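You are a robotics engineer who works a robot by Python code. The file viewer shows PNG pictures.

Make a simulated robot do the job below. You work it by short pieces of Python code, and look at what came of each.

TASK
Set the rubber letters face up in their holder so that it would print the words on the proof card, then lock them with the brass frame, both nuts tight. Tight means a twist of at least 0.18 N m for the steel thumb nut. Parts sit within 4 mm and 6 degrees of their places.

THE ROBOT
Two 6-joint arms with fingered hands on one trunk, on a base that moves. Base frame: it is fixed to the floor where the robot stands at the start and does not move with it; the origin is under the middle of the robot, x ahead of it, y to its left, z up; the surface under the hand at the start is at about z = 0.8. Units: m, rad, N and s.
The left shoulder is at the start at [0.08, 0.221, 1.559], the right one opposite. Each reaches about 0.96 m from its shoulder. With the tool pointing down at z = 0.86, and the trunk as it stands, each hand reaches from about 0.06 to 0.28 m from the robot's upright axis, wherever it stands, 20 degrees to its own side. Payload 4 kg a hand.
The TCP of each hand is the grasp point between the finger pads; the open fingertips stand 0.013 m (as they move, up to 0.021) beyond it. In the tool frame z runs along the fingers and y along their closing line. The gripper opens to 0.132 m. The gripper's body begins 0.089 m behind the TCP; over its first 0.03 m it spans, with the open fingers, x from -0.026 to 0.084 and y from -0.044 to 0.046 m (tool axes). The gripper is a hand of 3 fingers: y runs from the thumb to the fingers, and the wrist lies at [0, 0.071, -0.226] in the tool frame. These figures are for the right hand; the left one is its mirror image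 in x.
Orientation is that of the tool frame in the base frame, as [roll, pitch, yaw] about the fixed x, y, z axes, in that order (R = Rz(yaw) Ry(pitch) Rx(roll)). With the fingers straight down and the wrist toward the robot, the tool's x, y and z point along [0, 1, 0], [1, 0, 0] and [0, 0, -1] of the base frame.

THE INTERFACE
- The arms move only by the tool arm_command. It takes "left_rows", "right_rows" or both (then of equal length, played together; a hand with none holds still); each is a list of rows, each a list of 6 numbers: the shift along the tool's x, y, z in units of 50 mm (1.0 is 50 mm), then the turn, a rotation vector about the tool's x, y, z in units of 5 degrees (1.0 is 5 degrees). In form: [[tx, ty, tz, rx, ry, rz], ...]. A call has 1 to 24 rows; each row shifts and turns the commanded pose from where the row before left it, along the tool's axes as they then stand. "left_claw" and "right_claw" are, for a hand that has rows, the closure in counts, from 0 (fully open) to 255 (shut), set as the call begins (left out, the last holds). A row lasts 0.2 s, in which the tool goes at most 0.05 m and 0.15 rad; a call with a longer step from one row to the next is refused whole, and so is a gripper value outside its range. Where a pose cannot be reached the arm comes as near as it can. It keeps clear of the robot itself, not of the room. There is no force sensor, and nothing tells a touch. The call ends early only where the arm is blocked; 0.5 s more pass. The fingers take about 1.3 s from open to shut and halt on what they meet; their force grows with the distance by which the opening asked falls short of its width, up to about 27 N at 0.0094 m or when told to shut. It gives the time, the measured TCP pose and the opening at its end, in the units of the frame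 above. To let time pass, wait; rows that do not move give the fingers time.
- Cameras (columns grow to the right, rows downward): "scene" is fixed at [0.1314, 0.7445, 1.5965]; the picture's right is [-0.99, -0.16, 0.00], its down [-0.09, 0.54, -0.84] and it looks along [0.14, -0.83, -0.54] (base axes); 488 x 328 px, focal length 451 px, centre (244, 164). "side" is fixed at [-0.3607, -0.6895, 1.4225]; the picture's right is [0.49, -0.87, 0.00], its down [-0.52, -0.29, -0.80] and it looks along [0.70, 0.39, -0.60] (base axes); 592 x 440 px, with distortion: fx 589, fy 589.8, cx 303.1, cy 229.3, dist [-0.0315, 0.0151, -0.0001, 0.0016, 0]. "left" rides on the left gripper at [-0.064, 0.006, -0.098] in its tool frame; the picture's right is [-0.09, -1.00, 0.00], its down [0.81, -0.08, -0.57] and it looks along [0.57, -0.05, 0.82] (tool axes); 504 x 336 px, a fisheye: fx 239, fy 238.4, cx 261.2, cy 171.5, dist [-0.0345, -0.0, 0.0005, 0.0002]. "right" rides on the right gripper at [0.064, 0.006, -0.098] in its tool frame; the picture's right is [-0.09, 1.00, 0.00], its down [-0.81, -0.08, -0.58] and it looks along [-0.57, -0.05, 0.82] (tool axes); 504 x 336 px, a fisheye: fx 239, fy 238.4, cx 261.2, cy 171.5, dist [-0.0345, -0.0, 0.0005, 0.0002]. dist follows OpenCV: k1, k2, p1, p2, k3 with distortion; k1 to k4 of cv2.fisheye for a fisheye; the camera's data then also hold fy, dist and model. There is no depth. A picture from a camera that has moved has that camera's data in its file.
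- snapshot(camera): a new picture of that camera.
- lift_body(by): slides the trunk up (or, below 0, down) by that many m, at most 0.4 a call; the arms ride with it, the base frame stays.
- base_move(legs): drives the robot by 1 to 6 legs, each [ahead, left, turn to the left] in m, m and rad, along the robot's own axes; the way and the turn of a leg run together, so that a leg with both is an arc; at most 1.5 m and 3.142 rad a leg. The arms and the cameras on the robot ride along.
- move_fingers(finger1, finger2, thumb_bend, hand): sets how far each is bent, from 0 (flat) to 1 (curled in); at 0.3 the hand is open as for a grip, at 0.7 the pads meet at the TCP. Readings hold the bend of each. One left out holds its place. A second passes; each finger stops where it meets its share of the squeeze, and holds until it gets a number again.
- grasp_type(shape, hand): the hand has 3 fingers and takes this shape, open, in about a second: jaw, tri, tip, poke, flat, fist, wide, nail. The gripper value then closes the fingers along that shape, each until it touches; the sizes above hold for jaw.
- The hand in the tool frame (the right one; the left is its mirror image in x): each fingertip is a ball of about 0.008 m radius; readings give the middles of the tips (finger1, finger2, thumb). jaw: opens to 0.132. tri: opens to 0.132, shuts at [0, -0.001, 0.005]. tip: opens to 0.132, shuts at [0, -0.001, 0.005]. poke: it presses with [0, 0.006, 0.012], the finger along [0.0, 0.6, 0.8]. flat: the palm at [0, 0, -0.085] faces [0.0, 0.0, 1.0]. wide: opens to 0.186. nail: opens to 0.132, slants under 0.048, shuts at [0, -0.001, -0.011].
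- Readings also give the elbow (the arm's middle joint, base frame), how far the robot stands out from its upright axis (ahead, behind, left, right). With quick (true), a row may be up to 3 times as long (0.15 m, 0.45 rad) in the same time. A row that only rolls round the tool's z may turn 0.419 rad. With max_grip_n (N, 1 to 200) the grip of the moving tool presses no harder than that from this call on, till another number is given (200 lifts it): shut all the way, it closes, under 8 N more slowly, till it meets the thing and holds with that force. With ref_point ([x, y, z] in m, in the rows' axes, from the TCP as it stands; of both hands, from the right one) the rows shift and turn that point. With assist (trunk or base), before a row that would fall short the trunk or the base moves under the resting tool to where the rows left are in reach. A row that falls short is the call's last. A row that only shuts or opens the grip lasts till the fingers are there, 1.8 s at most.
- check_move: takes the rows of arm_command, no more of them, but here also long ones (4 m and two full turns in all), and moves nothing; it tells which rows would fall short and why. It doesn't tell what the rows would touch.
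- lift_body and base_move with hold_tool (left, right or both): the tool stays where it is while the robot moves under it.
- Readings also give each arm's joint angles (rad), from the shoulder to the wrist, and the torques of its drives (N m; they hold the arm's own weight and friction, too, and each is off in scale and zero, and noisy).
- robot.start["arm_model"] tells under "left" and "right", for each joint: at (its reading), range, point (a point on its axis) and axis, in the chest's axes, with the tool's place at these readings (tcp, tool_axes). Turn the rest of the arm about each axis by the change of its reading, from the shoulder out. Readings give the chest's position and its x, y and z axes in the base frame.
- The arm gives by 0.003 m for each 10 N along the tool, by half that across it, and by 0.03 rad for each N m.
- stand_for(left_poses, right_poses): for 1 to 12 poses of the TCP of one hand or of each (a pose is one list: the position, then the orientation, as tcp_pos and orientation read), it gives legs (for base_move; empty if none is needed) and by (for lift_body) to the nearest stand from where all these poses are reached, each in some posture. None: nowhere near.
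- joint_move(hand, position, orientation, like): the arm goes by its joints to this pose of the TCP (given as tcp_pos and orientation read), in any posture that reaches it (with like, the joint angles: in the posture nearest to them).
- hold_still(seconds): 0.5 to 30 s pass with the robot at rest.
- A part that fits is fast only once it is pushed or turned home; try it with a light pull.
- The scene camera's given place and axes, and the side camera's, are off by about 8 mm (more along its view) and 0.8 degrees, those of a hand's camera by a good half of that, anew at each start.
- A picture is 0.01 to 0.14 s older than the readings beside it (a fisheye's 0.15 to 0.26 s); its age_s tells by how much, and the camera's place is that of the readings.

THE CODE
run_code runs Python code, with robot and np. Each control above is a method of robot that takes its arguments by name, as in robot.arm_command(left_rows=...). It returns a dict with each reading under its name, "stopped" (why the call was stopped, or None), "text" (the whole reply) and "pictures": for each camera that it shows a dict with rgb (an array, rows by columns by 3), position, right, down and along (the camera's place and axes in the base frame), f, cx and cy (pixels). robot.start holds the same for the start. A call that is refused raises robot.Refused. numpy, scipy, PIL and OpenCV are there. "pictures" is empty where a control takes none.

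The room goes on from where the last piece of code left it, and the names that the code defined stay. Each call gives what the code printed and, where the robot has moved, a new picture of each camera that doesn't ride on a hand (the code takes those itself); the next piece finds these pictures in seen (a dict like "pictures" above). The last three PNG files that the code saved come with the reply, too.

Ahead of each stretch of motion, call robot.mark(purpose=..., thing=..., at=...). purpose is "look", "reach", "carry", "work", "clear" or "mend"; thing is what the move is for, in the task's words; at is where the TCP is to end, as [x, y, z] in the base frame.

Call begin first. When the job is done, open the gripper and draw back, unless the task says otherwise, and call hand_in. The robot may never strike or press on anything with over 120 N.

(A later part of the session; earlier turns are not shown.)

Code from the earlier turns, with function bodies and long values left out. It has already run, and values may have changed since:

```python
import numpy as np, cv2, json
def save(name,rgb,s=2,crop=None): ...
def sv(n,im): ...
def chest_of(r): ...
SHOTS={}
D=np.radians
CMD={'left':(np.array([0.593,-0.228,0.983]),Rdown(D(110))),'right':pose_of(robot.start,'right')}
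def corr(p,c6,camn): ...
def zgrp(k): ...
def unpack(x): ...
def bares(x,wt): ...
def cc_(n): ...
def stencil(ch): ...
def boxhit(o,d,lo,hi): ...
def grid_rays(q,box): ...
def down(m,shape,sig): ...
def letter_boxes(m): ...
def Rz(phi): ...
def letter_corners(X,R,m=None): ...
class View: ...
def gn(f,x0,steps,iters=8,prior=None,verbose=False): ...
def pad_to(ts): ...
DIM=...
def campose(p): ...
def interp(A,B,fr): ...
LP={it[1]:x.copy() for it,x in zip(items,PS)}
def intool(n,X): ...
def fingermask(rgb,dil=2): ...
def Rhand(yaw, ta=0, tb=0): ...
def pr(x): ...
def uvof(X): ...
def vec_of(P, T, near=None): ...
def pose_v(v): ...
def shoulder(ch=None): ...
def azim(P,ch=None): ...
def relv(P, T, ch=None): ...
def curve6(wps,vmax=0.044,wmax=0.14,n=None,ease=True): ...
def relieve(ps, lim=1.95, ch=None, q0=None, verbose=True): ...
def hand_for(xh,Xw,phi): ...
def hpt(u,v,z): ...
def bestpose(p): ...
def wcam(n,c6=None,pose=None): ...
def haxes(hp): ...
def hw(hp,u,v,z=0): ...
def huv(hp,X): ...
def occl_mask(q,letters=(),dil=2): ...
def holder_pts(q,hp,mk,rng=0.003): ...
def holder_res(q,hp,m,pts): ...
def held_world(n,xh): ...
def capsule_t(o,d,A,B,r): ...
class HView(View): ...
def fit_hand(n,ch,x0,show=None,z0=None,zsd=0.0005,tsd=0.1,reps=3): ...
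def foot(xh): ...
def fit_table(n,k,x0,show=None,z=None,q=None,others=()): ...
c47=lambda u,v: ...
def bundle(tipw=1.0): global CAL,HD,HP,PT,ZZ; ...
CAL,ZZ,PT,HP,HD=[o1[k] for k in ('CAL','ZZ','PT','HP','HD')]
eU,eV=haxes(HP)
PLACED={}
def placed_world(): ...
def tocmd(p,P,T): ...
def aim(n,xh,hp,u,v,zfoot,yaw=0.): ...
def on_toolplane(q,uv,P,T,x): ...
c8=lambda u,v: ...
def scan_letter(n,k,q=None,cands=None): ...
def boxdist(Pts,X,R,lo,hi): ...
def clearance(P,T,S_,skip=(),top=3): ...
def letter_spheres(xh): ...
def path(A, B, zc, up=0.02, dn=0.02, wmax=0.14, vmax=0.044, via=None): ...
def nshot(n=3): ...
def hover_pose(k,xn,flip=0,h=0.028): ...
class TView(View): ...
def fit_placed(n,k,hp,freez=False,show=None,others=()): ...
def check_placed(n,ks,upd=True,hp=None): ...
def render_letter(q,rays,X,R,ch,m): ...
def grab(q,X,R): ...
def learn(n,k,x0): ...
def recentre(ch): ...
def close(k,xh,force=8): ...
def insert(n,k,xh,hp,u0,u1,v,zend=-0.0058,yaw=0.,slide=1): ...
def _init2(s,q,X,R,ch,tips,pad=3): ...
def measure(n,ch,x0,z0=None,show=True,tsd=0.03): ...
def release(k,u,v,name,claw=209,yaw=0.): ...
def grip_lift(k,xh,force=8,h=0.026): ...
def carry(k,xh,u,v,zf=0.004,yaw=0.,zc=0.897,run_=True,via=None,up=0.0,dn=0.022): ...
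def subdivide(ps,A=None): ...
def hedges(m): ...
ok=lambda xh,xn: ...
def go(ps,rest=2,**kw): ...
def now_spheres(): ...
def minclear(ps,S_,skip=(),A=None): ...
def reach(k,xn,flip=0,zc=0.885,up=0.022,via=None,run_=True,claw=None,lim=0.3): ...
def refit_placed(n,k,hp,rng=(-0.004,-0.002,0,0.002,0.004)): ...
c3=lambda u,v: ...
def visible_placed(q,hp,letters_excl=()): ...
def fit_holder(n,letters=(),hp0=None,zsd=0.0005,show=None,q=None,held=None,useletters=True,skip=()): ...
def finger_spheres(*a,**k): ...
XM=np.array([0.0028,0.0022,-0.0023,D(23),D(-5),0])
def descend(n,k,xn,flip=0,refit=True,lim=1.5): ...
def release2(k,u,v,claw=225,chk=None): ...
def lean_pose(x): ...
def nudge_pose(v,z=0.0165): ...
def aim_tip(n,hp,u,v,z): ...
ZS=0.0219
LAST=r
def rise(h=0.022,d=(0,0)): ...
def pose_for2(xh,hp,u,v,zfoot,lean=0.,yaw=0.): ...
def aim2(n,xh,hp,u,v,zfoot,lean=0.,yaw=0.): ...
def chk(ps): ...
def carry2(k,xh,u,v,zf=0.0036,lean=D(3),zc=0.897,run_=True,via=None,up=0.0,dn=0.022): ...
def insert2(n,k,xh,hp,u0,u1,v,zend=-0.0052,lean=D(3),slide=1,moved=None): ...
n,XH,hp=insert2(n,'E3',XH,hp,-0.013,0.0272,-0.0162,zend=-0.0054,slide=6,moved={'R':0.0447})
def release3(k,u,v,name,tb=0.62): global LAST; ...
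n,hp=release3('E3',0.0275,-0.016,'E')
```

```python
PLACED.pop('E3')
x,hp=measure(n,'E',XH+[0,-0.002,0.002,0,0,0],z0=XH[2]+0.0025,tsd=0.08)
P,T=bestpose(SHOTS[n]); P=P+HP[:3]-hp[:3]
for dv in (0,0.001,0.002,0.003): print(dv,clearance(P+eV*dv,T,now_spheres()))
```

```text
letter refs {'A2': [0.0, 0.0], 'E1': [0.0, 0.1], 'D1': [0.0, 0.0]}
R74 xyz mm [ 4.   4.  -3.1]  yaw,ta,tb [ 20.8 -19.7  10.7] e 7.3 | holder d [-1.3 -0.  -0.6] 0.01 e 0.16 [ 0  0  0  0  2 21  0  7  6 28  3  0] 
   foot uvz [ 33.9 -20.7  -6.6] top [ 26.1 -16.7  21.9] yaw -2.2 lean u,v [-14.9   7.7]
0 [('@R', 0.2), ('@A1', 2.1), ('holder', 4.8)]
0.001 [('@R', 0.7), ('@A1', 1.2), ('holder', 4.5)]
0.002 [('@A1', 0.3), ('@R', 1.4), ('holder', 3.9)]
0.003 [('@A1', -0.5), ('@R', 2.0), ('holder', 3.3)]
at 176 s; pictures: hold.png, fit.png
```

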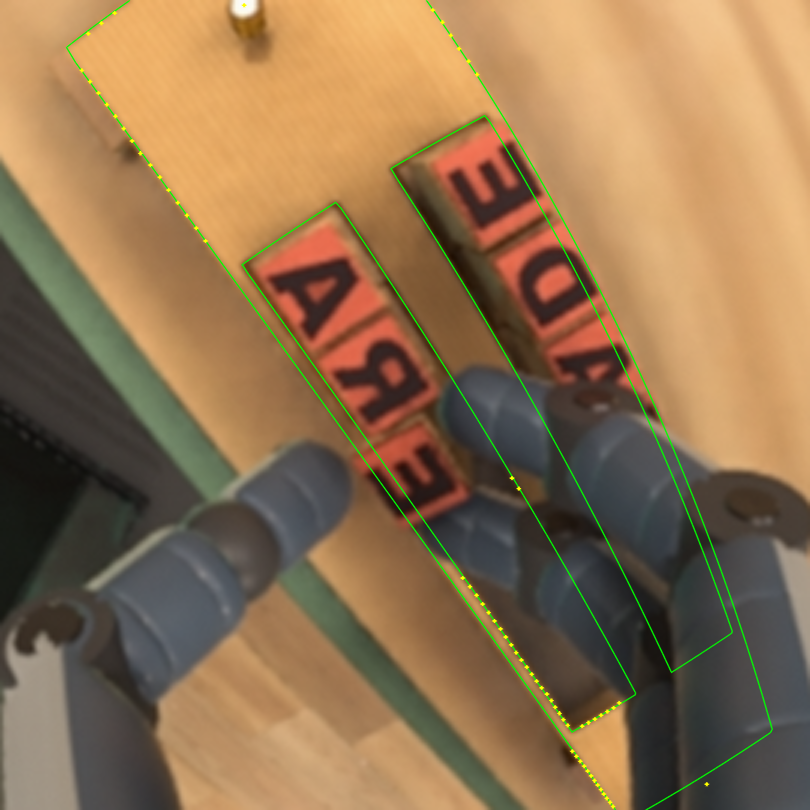

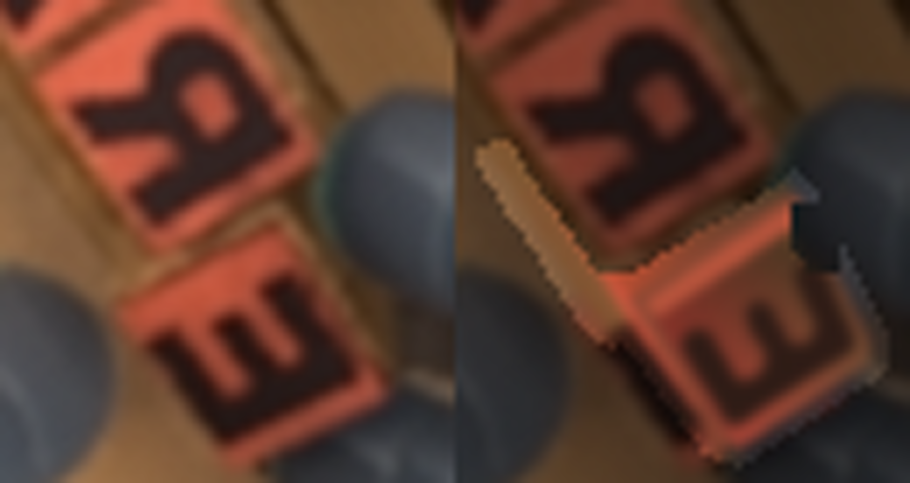

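```python
P,T=CMD['right']
go([(P+eV*0.0015+[0,0,0.002],T),(P+eV*0.003+[0,0,0.009],T),(P+eV*0.003+[0,0,0.022],T)],rest=1)
PLACED['E3']=(0.0275,-0.016,ZS,0.)
n=nshot(); hp,eh,cnt=fit_holder(n,placed_world(),zsd=0.0003,skip=('E3',))
for k in ('E3','R','A1','D1'): o=refit_placed(n,k,hp)
save('placed.png',SHOTS[n]['rgb'],4,(150,20,390,230))
```

```text
t 176.7 stopped None cmd [ 0.2389 -0.2492  0.8766] -44.6 err mm [ 1.7 -0.5  3.1] deg [-0.13  0.07 -0.03] w 0.021 q [-0.309, -0.38, 0.0, 1.73, 0.532, -1.532, 0.958] trunk 0.001
   letter refs {'A2': [0.2, 0.1], 'E1': [0.2, 0.1], 'R': [0.3, -0.1], 'D1': [0.1, 0.1]}
  refit E3 u 28.1 v -15.6 yaw 0.7 e 6.8
  refit R u 45.9 v -16.0 yaw -1.0 e 8.1
  refit A1 u 27.1 v 16.0 yaw 1.0 e 10.2
  refit D1 u 44.5 v 16.3 yaw 1.6 e 6.8
at 177 s; pictures: scene, side, placed.png
```

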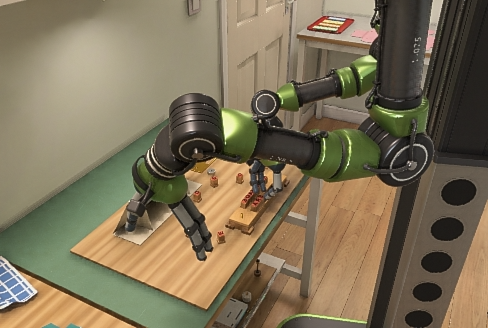

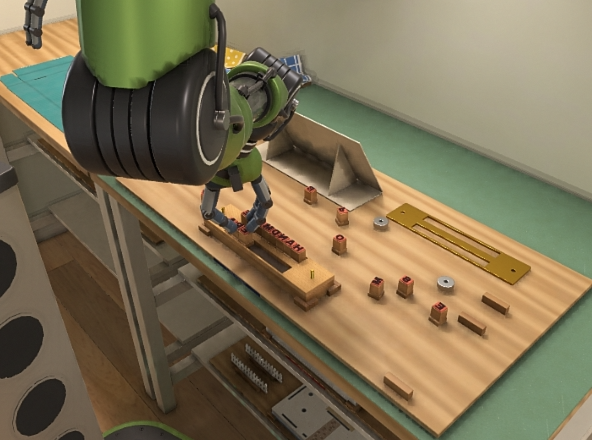

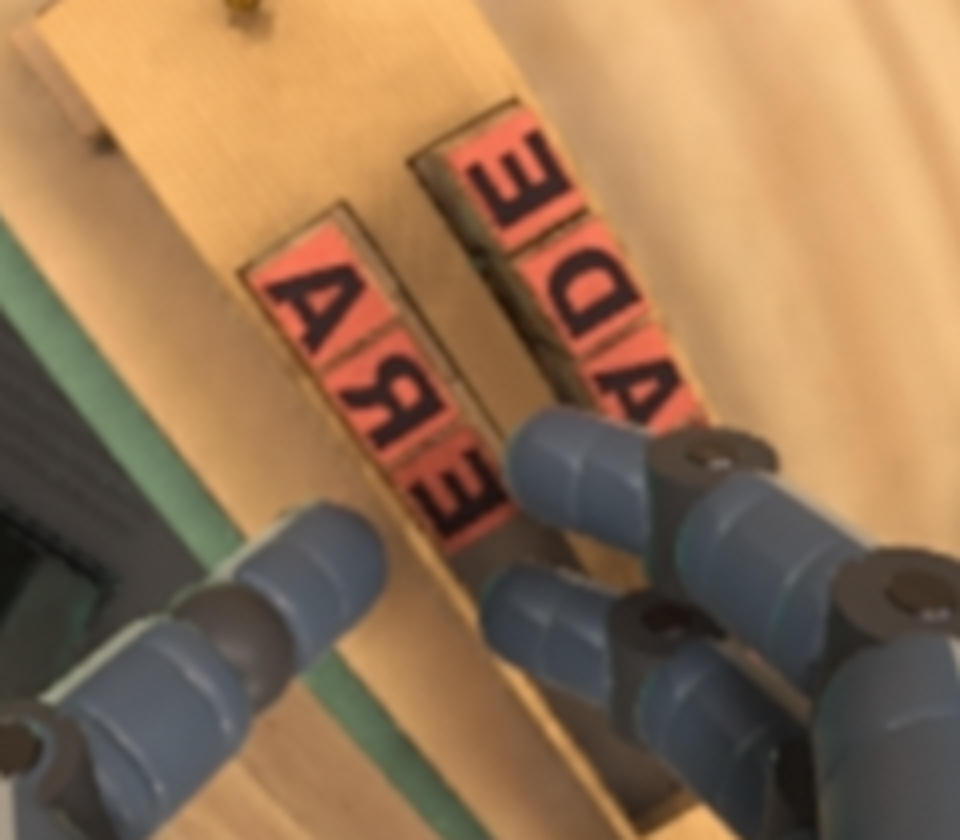

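```python
PLACED['E3']=(0.0279,-0.0157,ZS,0.)
P,T=hand_for(XM,np.r_[LP['M2'][:2],ZZ['g']],LP['M2'][2]); print(clearance(P,T,finger_spheres(0.0195,0.0214),skip=('M2',)))
def reach_auto(k,xn,vias,**kw):
    for via in vias:
        ps=reach(k,xn,up=0,via=via,run_=False,**kw); t=chk(ps); print('  ',via,t[:100])
        if t.startswith('every'): return reach(k,xn,up=0,via=via,claw=209,**kw)
    raise RuntimeError('no path')
n=reach_auto('M2',XM,[None,[(0.5,(0.265,-0.37))],[(0.5,(0.285,-0.37))]])
x,im=scan_letter(n,'M2'); sv('fit.png',im)
```

```text
[('S', 14.6), ('holder', 31.6), ('E4', 40.0)]
15 rows; lean max 1.7 end 0.0 elbow min 1.58 j6 -1.95..-1.50 |j7| 1.31 err 0.0000
  reach clear [('@E3', 10.4), ('@R', 13.0), ('@A1', 13.8), ('@H1', 14.2)]
   None every row is in reach
15 rows; lean max 1.7 end 0.0 elbow min 1.58 j6 -1.95..-1.50 |j7| 1.31 err 0.0000
  reach clear [('@E3', 10.4), ('@R', 13.0), ('@A1', 13.8), ('@H1', 14.2)]
t 180.4 stopped None cmd [ 0.257  -0.4727  0.8637] 64.2 err mm [-0.6  0.8  2.2] deg [-0.09  0.04 -0.3 ] w 0.0246 q [0.255, -0.265, 0.0, 1.599, -0.597, -1.515, -1.292] trunk 0.001
R76 M2 [(np.float64(6.9), 85), (np.float64(10.8), -95), (np.float64(12.6), 176), (np.float64(12.8), -3)] [ 0.2552 -0.4689]
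at 180 s; pictures: scene, side, right.png, fit.png
```

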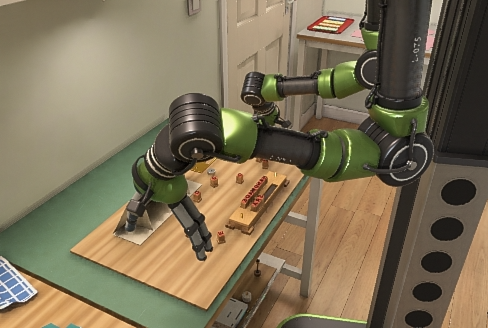

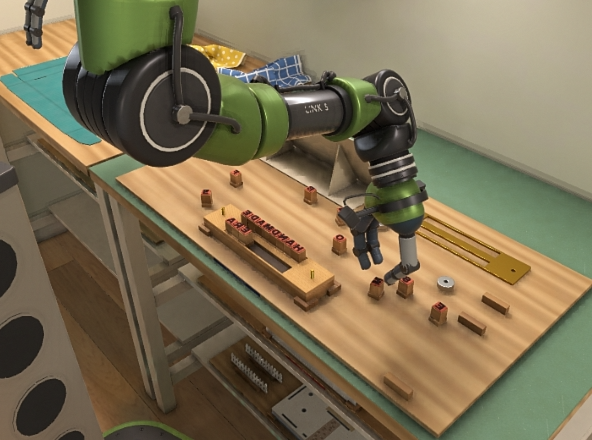

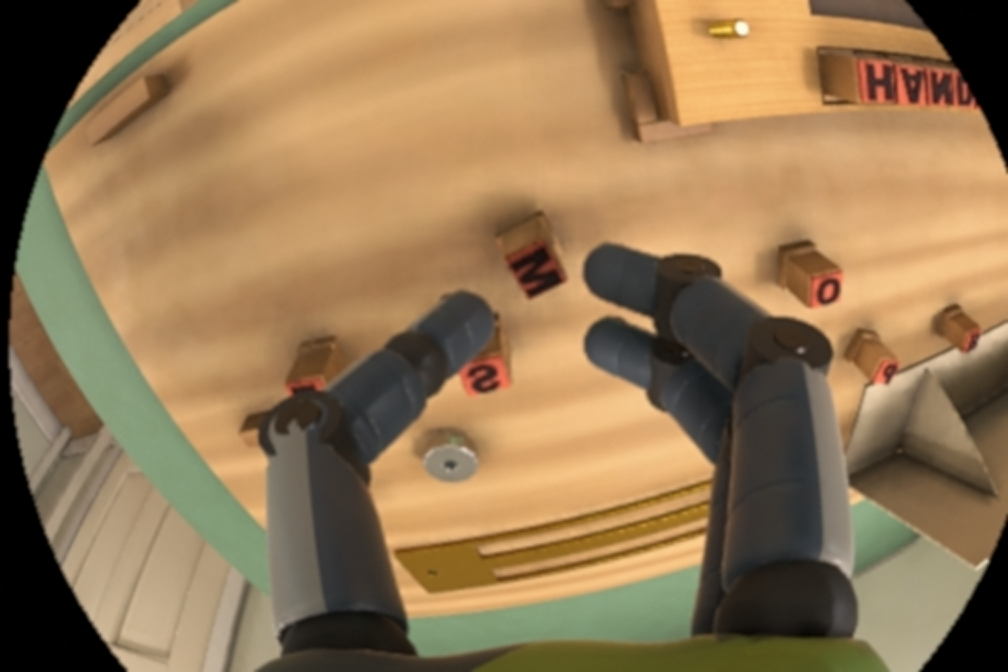

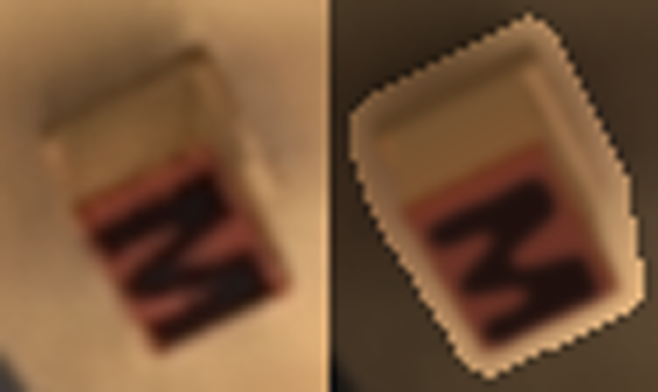

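```python
def carry_auto(k,xh,u,v,vias,**kw):
    for via in vias:
        ps=carry2(k,xh,u,v,via=via,run_=False,**kw); t=chk(ps); print('  ',via,t[:100])
        if t.startswith('every'): return carry2(k,xh,u,v,via=via,**kw)
    raise RuntimeError('no path')
xh=descend(n,'M2',XM)
if ok(xh,XM):
    XH=grip_lift('M2',xh)
    if abs(XH[3]-D(25))<D(5) and abs(XH[4]+D(6))<D(6) and abs(XH[5])<D(6):
        n,XH,hp=carry_auto('M2',XH,0.0052,-0.016,[None,[(0.5,(0.265,-0.37))],[(0.5,(0.285,-0.37))]],lean=D(1.5))
```

```text
M2 [ 0.2552 -0.4689] 85.0 e 6.9 moved [-0.8  0.4]
clear [('S', 16.2), ('holder', 31.7), ('E4', 41.7)]
t 181.5 stopped None cmd [ 0.2571 -0.4724  0.8353] 62.3 err mm [-0.4  0.3  2.8] deg [-0.11  0.01 -0.07] w 0.0246 q [0.257, -0.234, 0.0, 1.484, -0.597, -1.461, -1.225] trunk 0.001
  before closing xyz mm [ 3.1  2.3 -2.5]  yaw,ta,tb [24.2 -5.1  0.1] e 4.5 | by table height [ 2.9  2.3 -2.1]
t 183.0 stopped None cmd [ 0.2571 -0.4724  0.8353] 62.3 err mm [-0.2  0.4  2.5] deg [-0.11  0.01 -0.07] w 0.0065 q [0.255, -0.232, 0.0, 1.482, -0.597, -1.459, -1.225] trunk 0.001
t 184.7 stopped None cmd [ 0.2571 -0.4724  0.8613] 62.3 err mm [1.1 1.1 3. ] deg [-0.11  0.01 -0.07] w 0.0056 q [0.253, -0.26, 0.0, 1.587, -0.593, -1.525, -1.267] trunk 0.001
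  tips [[0.0121, 0.0139, 0.0049], [-0.0121, 0.0032, 0.004], [-0.0002, -0.011, 0.0033]]
  held xyz mm [ 5.6  3.6 -3.9]  yaw,ta,tb [22.9 -6.3 -2.5] e 4.9 foot [ 3.2  1.  25.6]
15 rows; lean max 4.5 end 0.0 elbow min 1.67 j6 -1.95..-1.63 |j7| 1.18 err 0.0000
  carry clear [('holder', 2.9), ('@E3', 6.0), ('@M1', 6.6), ('@D2', 7.7)]
   None every row is in reach
15 rows; lean max 4.5 end 0.0 elbow min 1.67 j6 -1.95..-1.63 |j7| 1.18 err 0.0000
  carry clear [('holder', 2.9), ('@E3', 6.0), ('@M1', 6.6), ('@D2', 7.7)]
t 188.5 stopped None cmd [ 0.2296 -0.2695  0.8661] -41.4 err mm [1.8 0.9 1.6] deg [ 0.09 -0.15 -0.15] w 0.0054 q [-0.215, -0.367, 0.0, 1.682, 0.515, -1.623, 0.846] trunk 0.001
   letter refs {'A2': [-0.1, -0.0], 'R': [0.1, -0.1], 'E1': [-0.1, -0.0], 'D1': [-0.2, -0.1], 'A1': [-0.1, 0.0]}
R79 xyz mm [ 5.8  3.3 -4.3]  yaw,ta,tb [23.9 -6.3 -3.3] e 5.2 | holder d [-0.3  0.  -0.4] 0.05 e 0.19 [ 0  0  0  0  4  8  0  3  0 24  0  1] 
   foot uvz [  6.1 -15.3   4.5] top [  6.5 -16.2  34.3] yaw 0.6 lean u,v [ 0.8 -1.7]
at 189 s; pictures: scene, side, right.png, hold.png, fit.png
```

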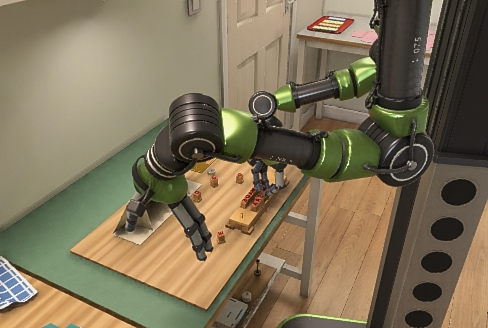

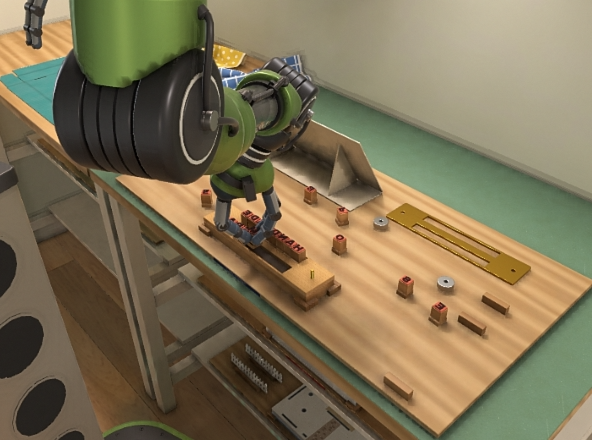

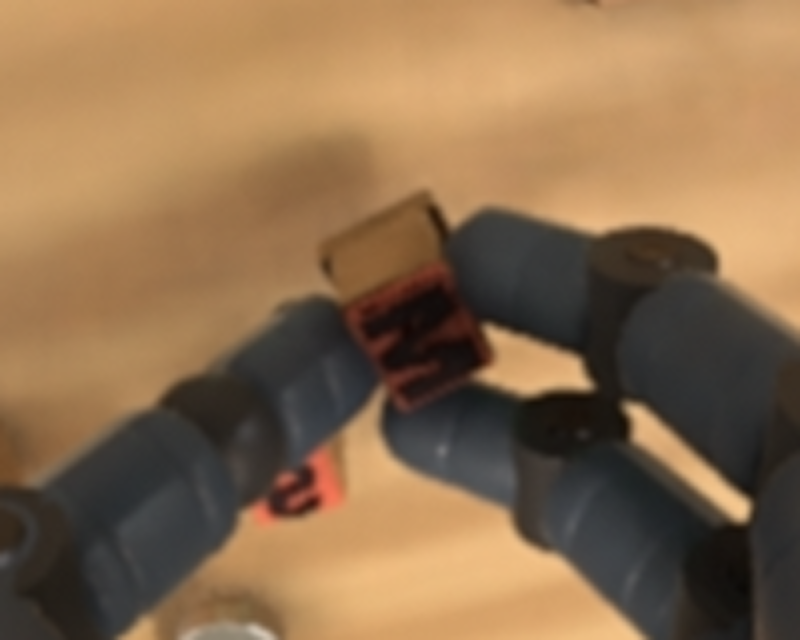

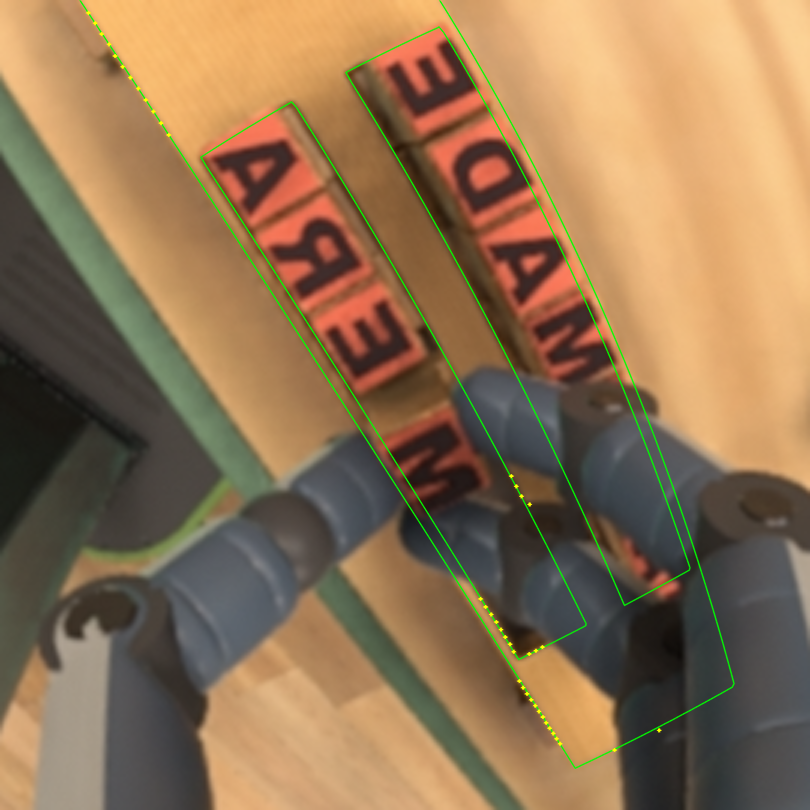

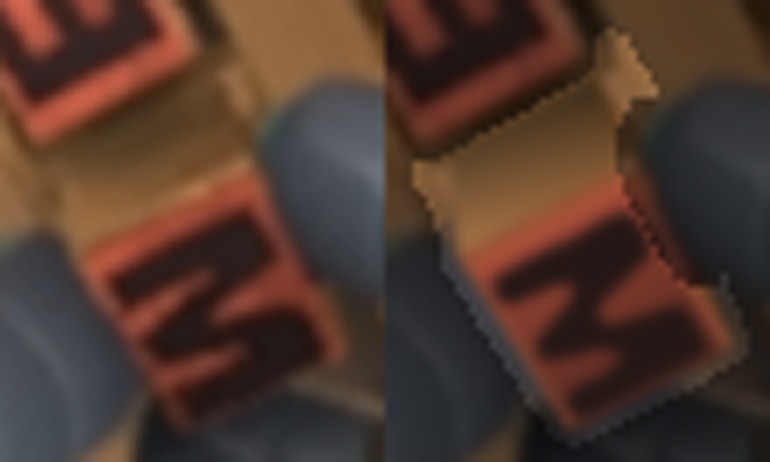

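```python
def foot_uvz(n,xh,hp):
    X,R=held_world(n,xh); return huv(hp,X+R@np.array([0,0,-DIM['H']])),huv(hp,X)
def let_go(k,u,name,tb=0.62,h=0.022):
    global LAST
    P,T=CMD['right']
    robot.mark(purpose='clear',thing='rubber letter '+name,at=(P+eV*0.003+[0,0,h]).tolist())
    r=robot.move_fingers(thumb_bend=tb,hand='right'); LAST=r; print('  ',r['right_bend'],r['right_fingertips'])
    n=nshot(); save('right.png',SHOTS[n]['rgb'],4,(150,20,390,230))
    go([(P+eV*0.0012+[0,0,0.002],T),(P+eV*0.0025+[0,0,0.009],T),(P+eV*0.0025+[0,0,h],T)],rest=1)
    PLACED[k]=(u,-0.016,ZS,0.)
    n=nshot(); hp,eh,cnt=fit_holder(n,placed_world(),zsd=0.0003,skip=(k,))
    for j in sorted(PLACED,key=lambda j:abs(PLACED[j][0]-u-0.012))[:5]:
        o=refit_placed(n,j,hp)
        if j==k and abs(o[1]+0.016)<0.0015: PLACED[k]=(o[0],o[1],ZS,o[3])
    save('placed.png',SHOTS[n]['rgb'],4,(150,20,390,230)); return n,hp
n,XH,hp=insert2(n,'M2',XH,hp,0.006,0.0100,-0.0162,zend=-0.0054,lean=D(1.0),slide=1)
F,Tp=foot_uvz(n,XH,hp)
if F[2]<-0.004 and abs(Tp[1]+0.0165)<0.0015: n,hp=let_go('M2',Tp[0],'M')
```

```text
insert clear [('@M1', 1.0), ('@E3', 1.4), ('@D2', 2.1), ('holder', 4.9)]
t 190.0 stopped None cmd [ 0.2302 -0.2659  0.8562] -42.1 err mm [0.8 0.6 2.7] deg [-0.   -0.25 -0.1 ] w 0.0054 q [-0.211, -0.354, 0.0, 1.641, 0.532, -1.597, 0.833] trunk 0.001
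   letter refs {'A2': [-0.0, -0.1], 'R': [0.1, -0.1], 'E1': [-0.0, 0.1], 'D1': [-0.1, -0.0], 'A1': [-0.1, 0.1]}
R80 xyz mm [ 6.1  3.3 -4.9]  yaw,ta,tb [24.  -3.9 -2. ] e 5.5 | holder d [ 0.  -0.3 -0.3] 0.02 e 0.11 [ 0  0  0  0  3 12  0  5  0 25  0  0] 
   foot uvz [ 10.  -14.8  -4.5] top [  9.4 -16.6  25.3] yaw 0.3 lean u,v [-1.3 -3.5]
   [0.66, 0.72, 0.62] [[0.0121, 0.0139, 0.0049], [-0.0121, 0.0032, 0.004], [0.0002, -0.0201, 0.004]]
t 192.4 stopped None cmd [ 0.2326 -0.2667  0.8782] -42.1 err mm [2.2 0.2 1.8] deg [-0.   -0.25 -0.1 ] w 0.0231 q [-0.204, -0.37, 0.0, 1.719, 0.532, -1.655, 0.859] trunk 0.001
   letter refs {'A2': [-0.1, -0.1], 'E1': [-0.1, 0.1], 'R': [-0.0, -0.3], 'D1': [-0.2, 0.0], 'E3': [0.2, -0.2]}
  refit A1 u 26.8 v 15.9 yaw 1.2 e 8.9
  refit E3 u 28.1 v -15.9 yaw 0.8 e 7.2
  refit M2 u 10.3 v -16.1 yaw -0.5 e 9.5
  refit M1 u 8.9 v 16.5 yaw 0.8 e 12.8
  refit D1 u 44.2 v 16.3 yaw 1.9 e 7.5
at 192 s; pictures: scene, side, fit.png, right.png, placed.png
```

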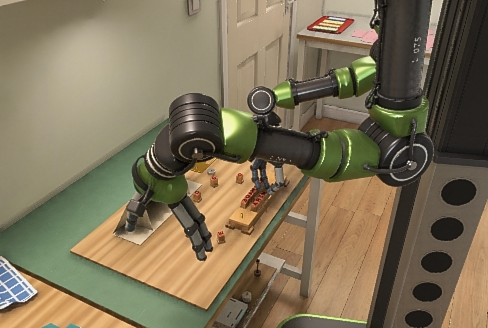

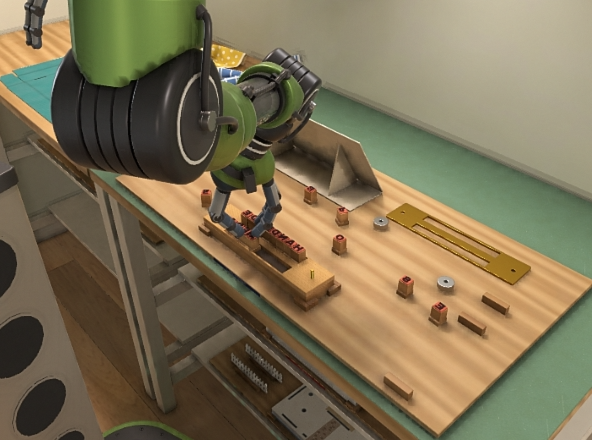

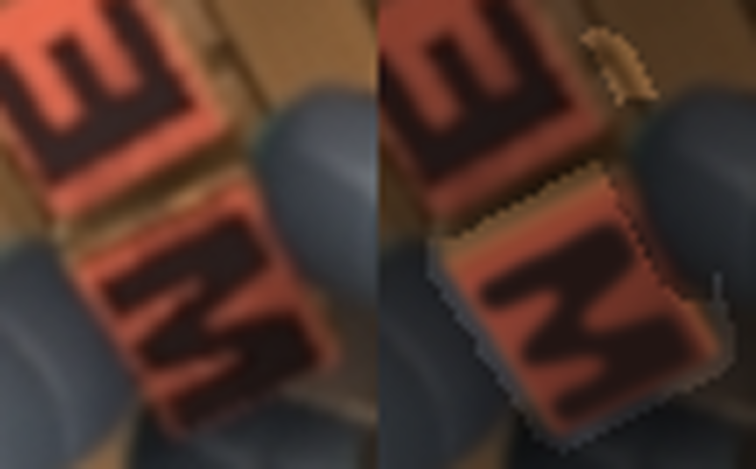

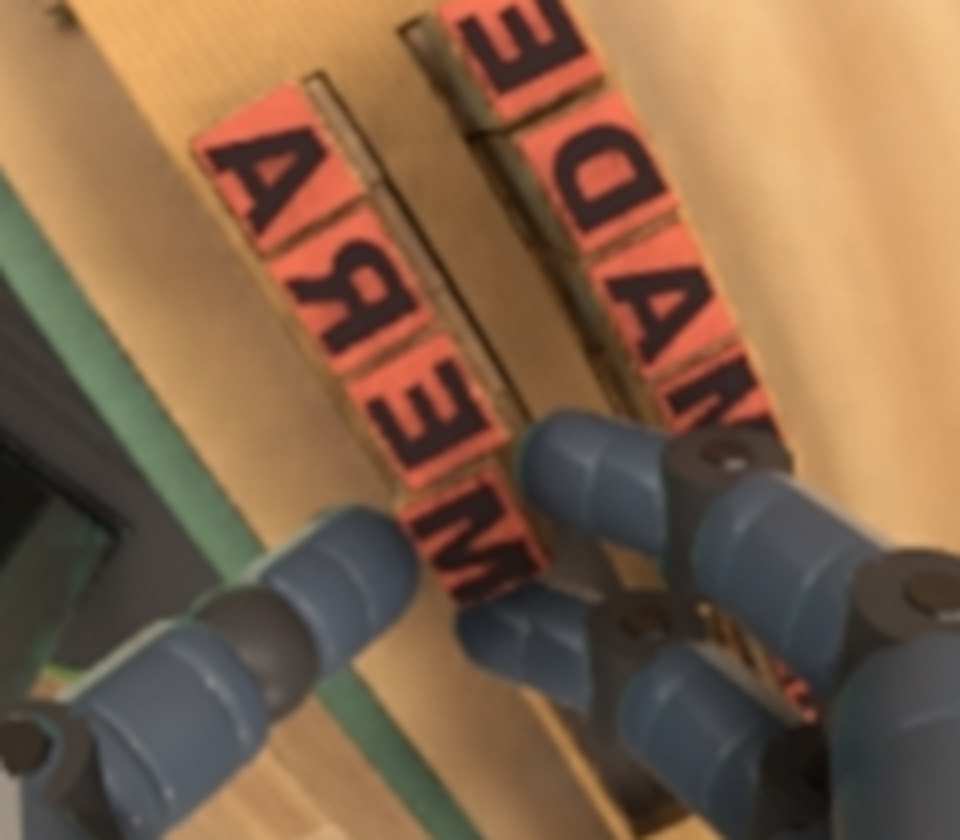

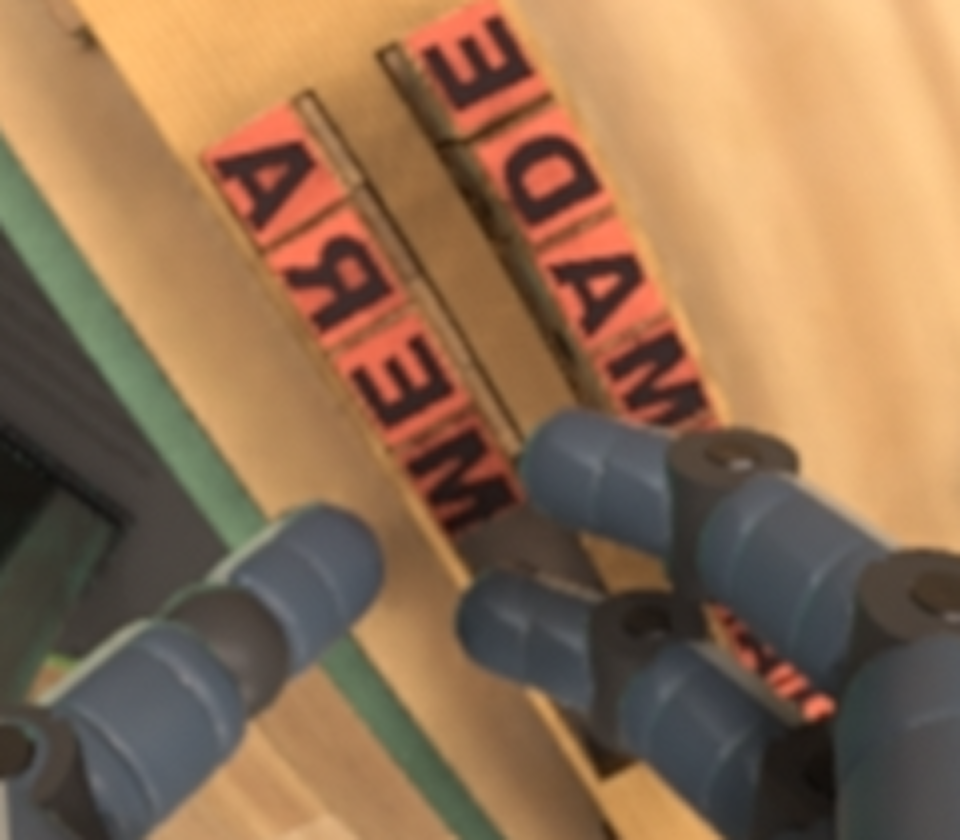

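```python
for k in ('E2','E4','P'):
    P,T=hand_for(XM,np.r_[LP[k][:2],ZZ['g']],LP[k][2]); print(k,clearance(P,T,finger_spheres(0.0195,0.0214),skip=(k,)),np.degrees(relv(P,T)[3]-azim(P,chest_of(LAST))))
n=reach_auto('E2',XM,[None,[(0.5,(0.30,-0.2))]])
x,im=scan_letter(n,'E2'); sv('fit.png',im)
```

```text
E2 [('F', 30.1), ('holder', 32.6), ('stud1', 44.6)] 145.9583226131051
E4 [('n2', 35.5), ('S', 45.0), ('holder', 118.2)] -3.074420730977426
P [('card', -4.5), ('n1', 19.9), ('B', 37.5)] 115.11186525327737
30 rows; lean max 4.7 end 0.0 elbow min 1.35 j6 -1.95..-0.92 |j7| 2.24 err 0.0000
  reach clear [('@M2', 9.4), ('@R', 10.3), ('@A2', 10.4), ('@E3', 12.4)]
   None every row is in reach
30 rows; lean max 4.7 end 0.0 elbow min 1.35 j6 -1.95..-0.92 |j7| 2.24 err 0.0000
  reach clear [('@M2', 9.4), ('@R', 10.3), ('@A2', 10.4), ('@E3', 12.4)]
t 194.8 stopped None cmd [ 0.2623 -0.2156  0.887 ] 28.9 err mm [ 2.4 -0.9  2.8] deg [-0.11  0.14 -0.09] w 0.0248 q [-0.499, -0.175, 0.0, 1.6, 0.065, -1.962, -0.031] trunk 0.001
t 199.7 stopped None cmd [ 0.3283 -0.1022  0.8637] -173.3 err mm [ 2.1 -0.2  1.5] deg [-0.29  0.04 -0.08] w 0.0248 q [-0.829, -0.016, 0.0, 1.36, -0.522, -0.935, -2.218] trunk 0.001
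R83 E2 [(np.float64(6.6), -152), (np.float64(15.8), 29), (np.float64(16.1), 118), (np.float64(16.3), -64)] [ 0.327  -0.1046]
at 200 s; pictures: scene, side, right.png, fit.png
```

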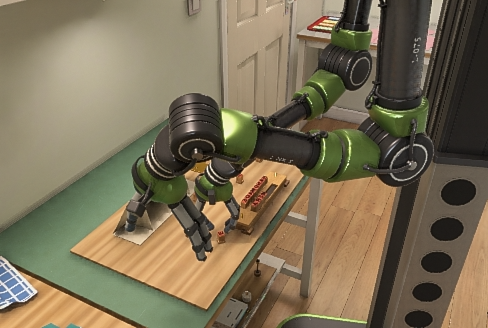

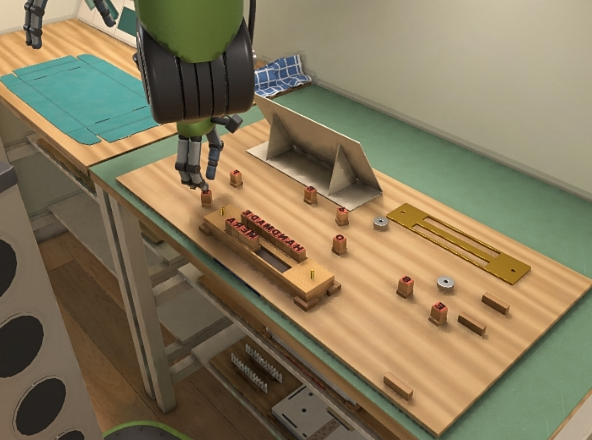

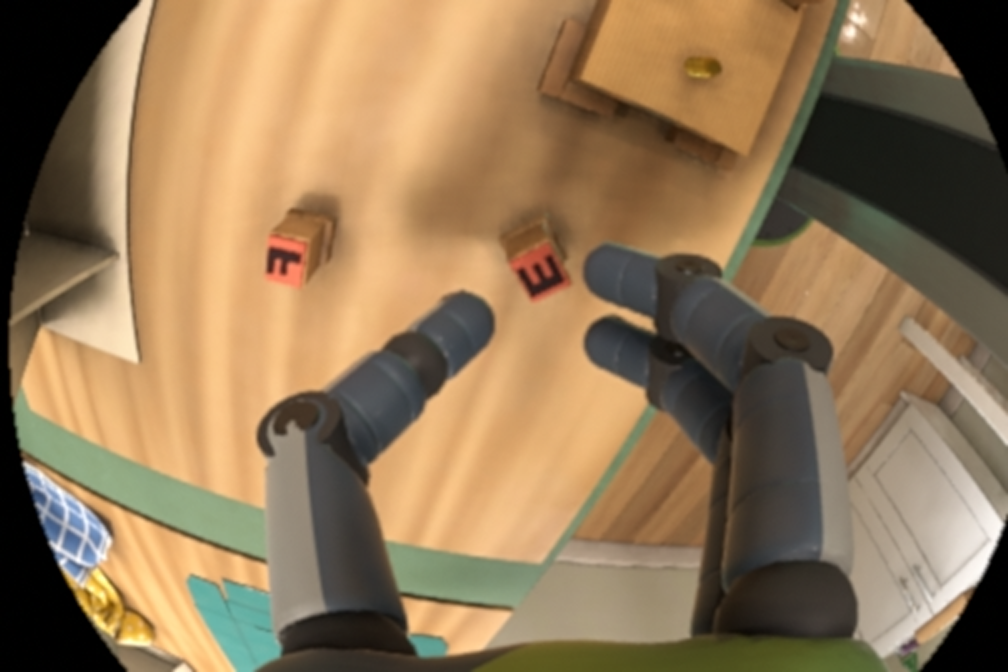

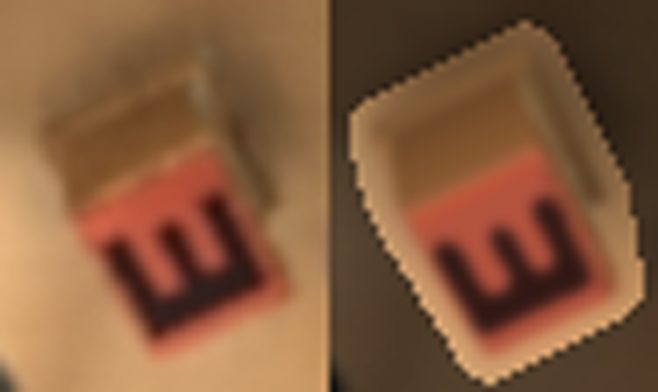

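```python
xh=descend(n,'E2',XM)
if ok(xh,XM):
    XH=grip_lift('E2',xh)
    if abs(XH[3]-D(25))<D(5) and abs(XH[4]+D(6))<D(6) and abs(XH[5])<D(6):
        n,XH,hp=carry_auto('E2',XH,-0.0125,-0.016,[None,[(0.5,(0.30,-0.2))]],lean=D(1.0))
```

```text
E2 [ 0.327  -0.1046] -151.5 e 6.6 moved [-0.1  0.1]
clear [('F', 29.9), ('holder', 33.1), ('stud1', 45.2)]
t 200.8 stopped None cmd [ 0.3268 -0.1016  0.8358] -174.5 err mm [1.2 1.  1.9] deg [-0.03 -0.06  0.01] w 0.0248 q [-0.831, 0.012, 0.0, 1.244, -0.56, -0.864, -2.136] trunk 0.001
  before closing xyz mm [ 4.7  1.8 -2.1]  yaw,ta,tb [22.7 -4.8 -0.3] e 5.1 | by table height [ 4.9  1.8 -2.3]
t 202.3 stopped None cmd [ 0.3268 -0.1016  0.8358] -174.5 err mm [1.2 1.  1.7] deg [-0.03 -0.06  0.01] w 0.0079 q [-0.831, 0.012, 0.0, 1.243, -0.56, -0.864, -2.136] trunk 0.001
t 203.7 stopped None cmd [ 0.3268 -0.1016  0.8618] -174.5 err mm [2.8 0.7 3.1] deg [-0.03 -0.06  0.01] w 0.0062 q [-0.829, -0.016, 0.0, 1.356, -0.524, -0.935, -2.196] trunk 0.001
  tips [[0.0121, 0.0122, 0.0062], [-0.0119, 0.005, 0.0034], [0.0002, -0.0122, 0.004]]
  held xyz mm [ 5.2  2.4 -3.5]  yaw,ta,tb [24.2 -7.7 -2.1] e 5.2 foot [ 2.6 -0.8 26. ]
31 rows; lean max 5.2 end 0.0 elbow min 1.45 j6 -1.95..-1.07 |j7| 2.10 err 0.0000
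  carry clear [('holder', 3.0), ('@M2', 6.1), ('@D2', 6.6), ('@N', 8.1)]
   None every row is in reach
31 rows; lean max 5.2 end 0.0 elbow min 1.45 j6 -1.95..-1.07 |j7| 2.10 err 0.0000
  carry clear [('holder', 3.0), ('@M2', 6.1), ('@D2', 6.6), ('@N', 8.1)]
t 206.2 stopped None cmd [ 0.2918 -0.1655  0.899 ] 106.8 err mm [1.2 1.8 1.7] deg [0.13 0.14 0.12] w 0.0067 q [-0.768, -0.044, 0.0, 1.499, -0.515, -1.768, -1.143] trunk 0.001
t 211.0 stopped None cmd [ 0.2254 -0.2868  0.8666] -42.8 err mm [-0.2 -0.   2.8] deg [-0.1  -0.23 -0.08] w 0.006 q [-0.154, -0.401, 0.0, 1.71, 0.49, -1.621, 0.806] trunk 0.001
   letter refs {'R': [0.1, -0.3], 'E3': [0.2, -0.3], 'D1': [-0.2, -0.0], 'A2': [-0.2, -0.1], 'A1': [-0.1, -0.0]}
R86 xyz mm [ 5.6  2.1 -4.3]  yaw,ta,tb [26.7 -4.3 -3.8] e 4.6 | holder d [-1.2 -0.1 -0.2] 0.08 e 0.22 [ 0  0  0  0  6  2  0  1  0 21  0  2] 
   foot uvz [-12.4 -14.8   5.3] top [-11.4 -17.4  35. ] yaw 2.2 lean u,v [ 1.8 -4.9]
at 211 s; pictures: scene, side, right.png, hold.png, fit.png
```

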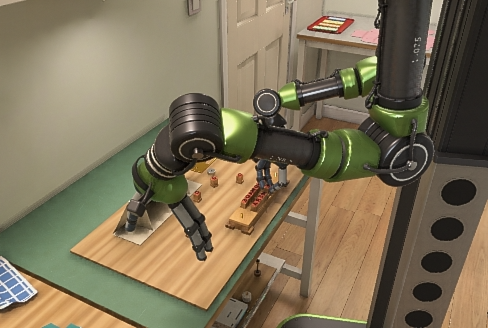

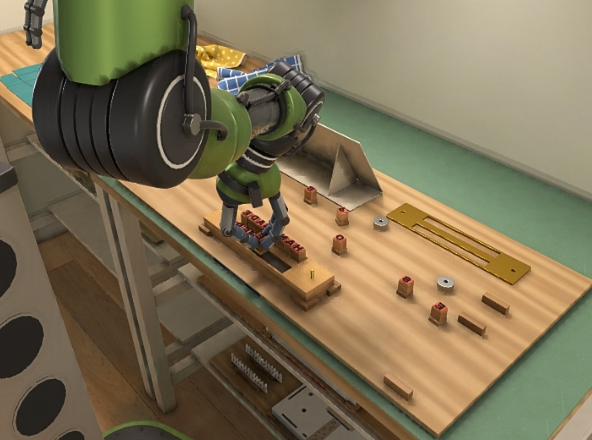

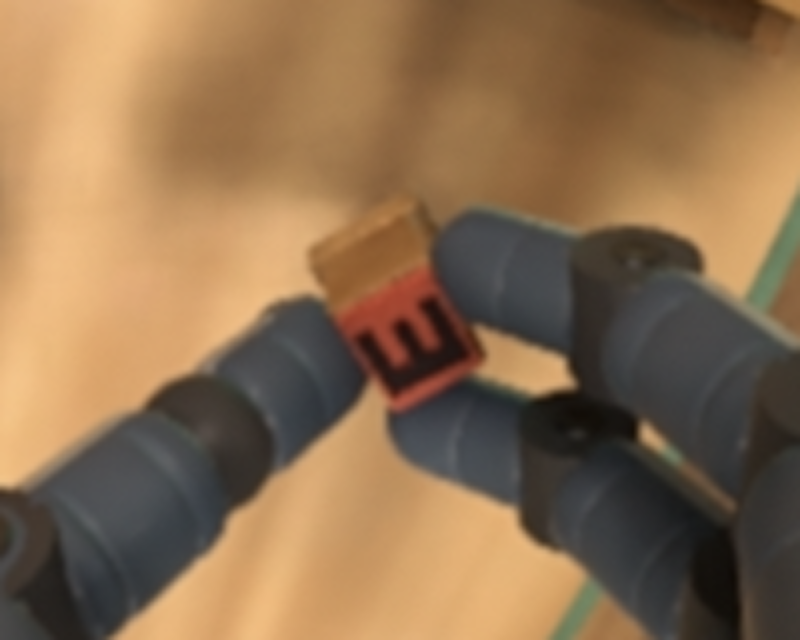

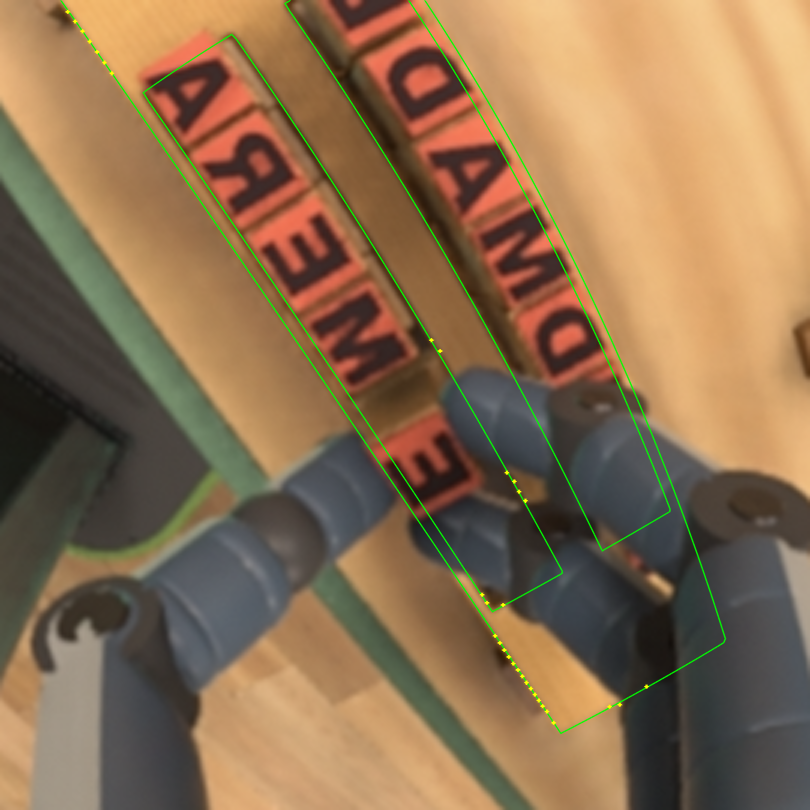

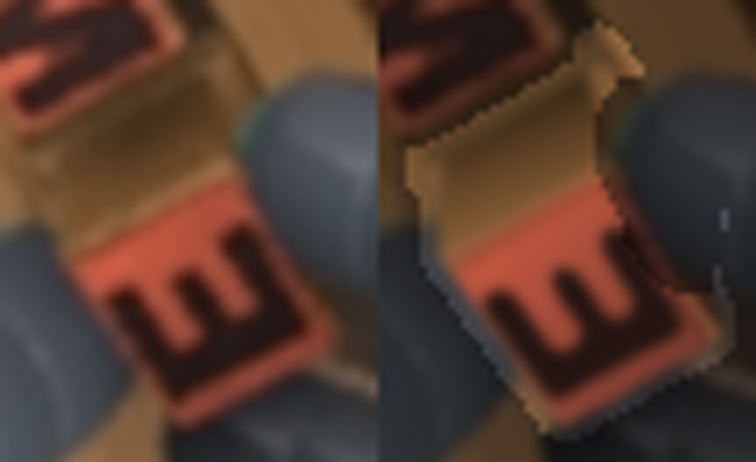

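```python
XH[4]=D(-5.8)
n,XH,hp=insert2(n,'E2',XH,hp,-0.0118,-0.0075,-0.0162,zend=-0.0054,lean=D(1.0),slide=1)
F,Tp=foot_uvz(n,XH,hp)
if F[2]<-0.004 and abs(Tp[1]+0.0165)<0.0015: n,hp=let_go('E2',Tp[0],'E')
```

```text
insert clear [('@D2', 0.9), ('@M2', 1.3), ('@N', 1.7), ('holder', 5.0)]
t 212.5 stopped None cmd [ 0.227  -0.2828  0.856 ] -45.0 err mm [ 0.1 -0.1  3.1] deg [ 0.02  0.17 -0.13] w 0.006 q [-0.113, -0.37, 0.0, 1.648, 0.539, -1.625, 0.789] trunk 0.001
   letter refs {'D1': [-0.1, 0.1], 'R': [0.1, -0.2], 'A1': [-0.1, 0.1], 'E3': [0.3, -0.2], 'A2': [-0.1, 0.1]}
R87 xyz mm [ 5.8  1.9 -4.5]  yaw,ta,tb [26.6 -3.1 -6.6] e 5.1 | holder d [-1.2  0.2  0.1] 0.07 e 0.11 [ 0  0  0  0  2  8  0  2  0 24  0  0] 
   foot uvz [ -8.5 -15.1  -5. ] top [ -7.1 -16.7  24.7] yaw -0.2 lean u,v [ 2.9 -3.2]
   [0.67, 0.71, 0.62] [[0.0119, 0.0123, 0.0056], [-0.0119, 0.005, 0.0034], [0.0008, -0.021, 0.003]]
t 214.6 stopped None cmd [ 0.2294 -0.2836  0.878 ] -45.0 err mm [0.6 0.7 2.3] deg [ 0.1   0.09 -0.13] w 0.0199 q [-0.108, -0.384, 0.0, 1.723, 0.539, -1.681, 0.815] trunk 0.001
   letter refs {'D1': [-0.1, 0.1], 'A1': [-0.0, 0.2], 'R': [0.1, -0.3], 'E3': [0.2, -0.2], 'A2': [-0.1, 0.1]}
  refit M1 u 9.1 v 16.5 yaw 0.6 e 13.3
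  refit M2 u 10.5 v -15.8 yaw 0.3 e 13.3
  refit E2 u -8.9 v -15.6 yaw -0.7 e 8.1
  refit D2 u -8.5 v 16.3 yaw -0.6 e 12.4
  refit A1 u 26.9 v 15.9 yaw 1.5 e 9.5
at 215 s; pictures: scene, side, fit.png, right.png, placed.png
```

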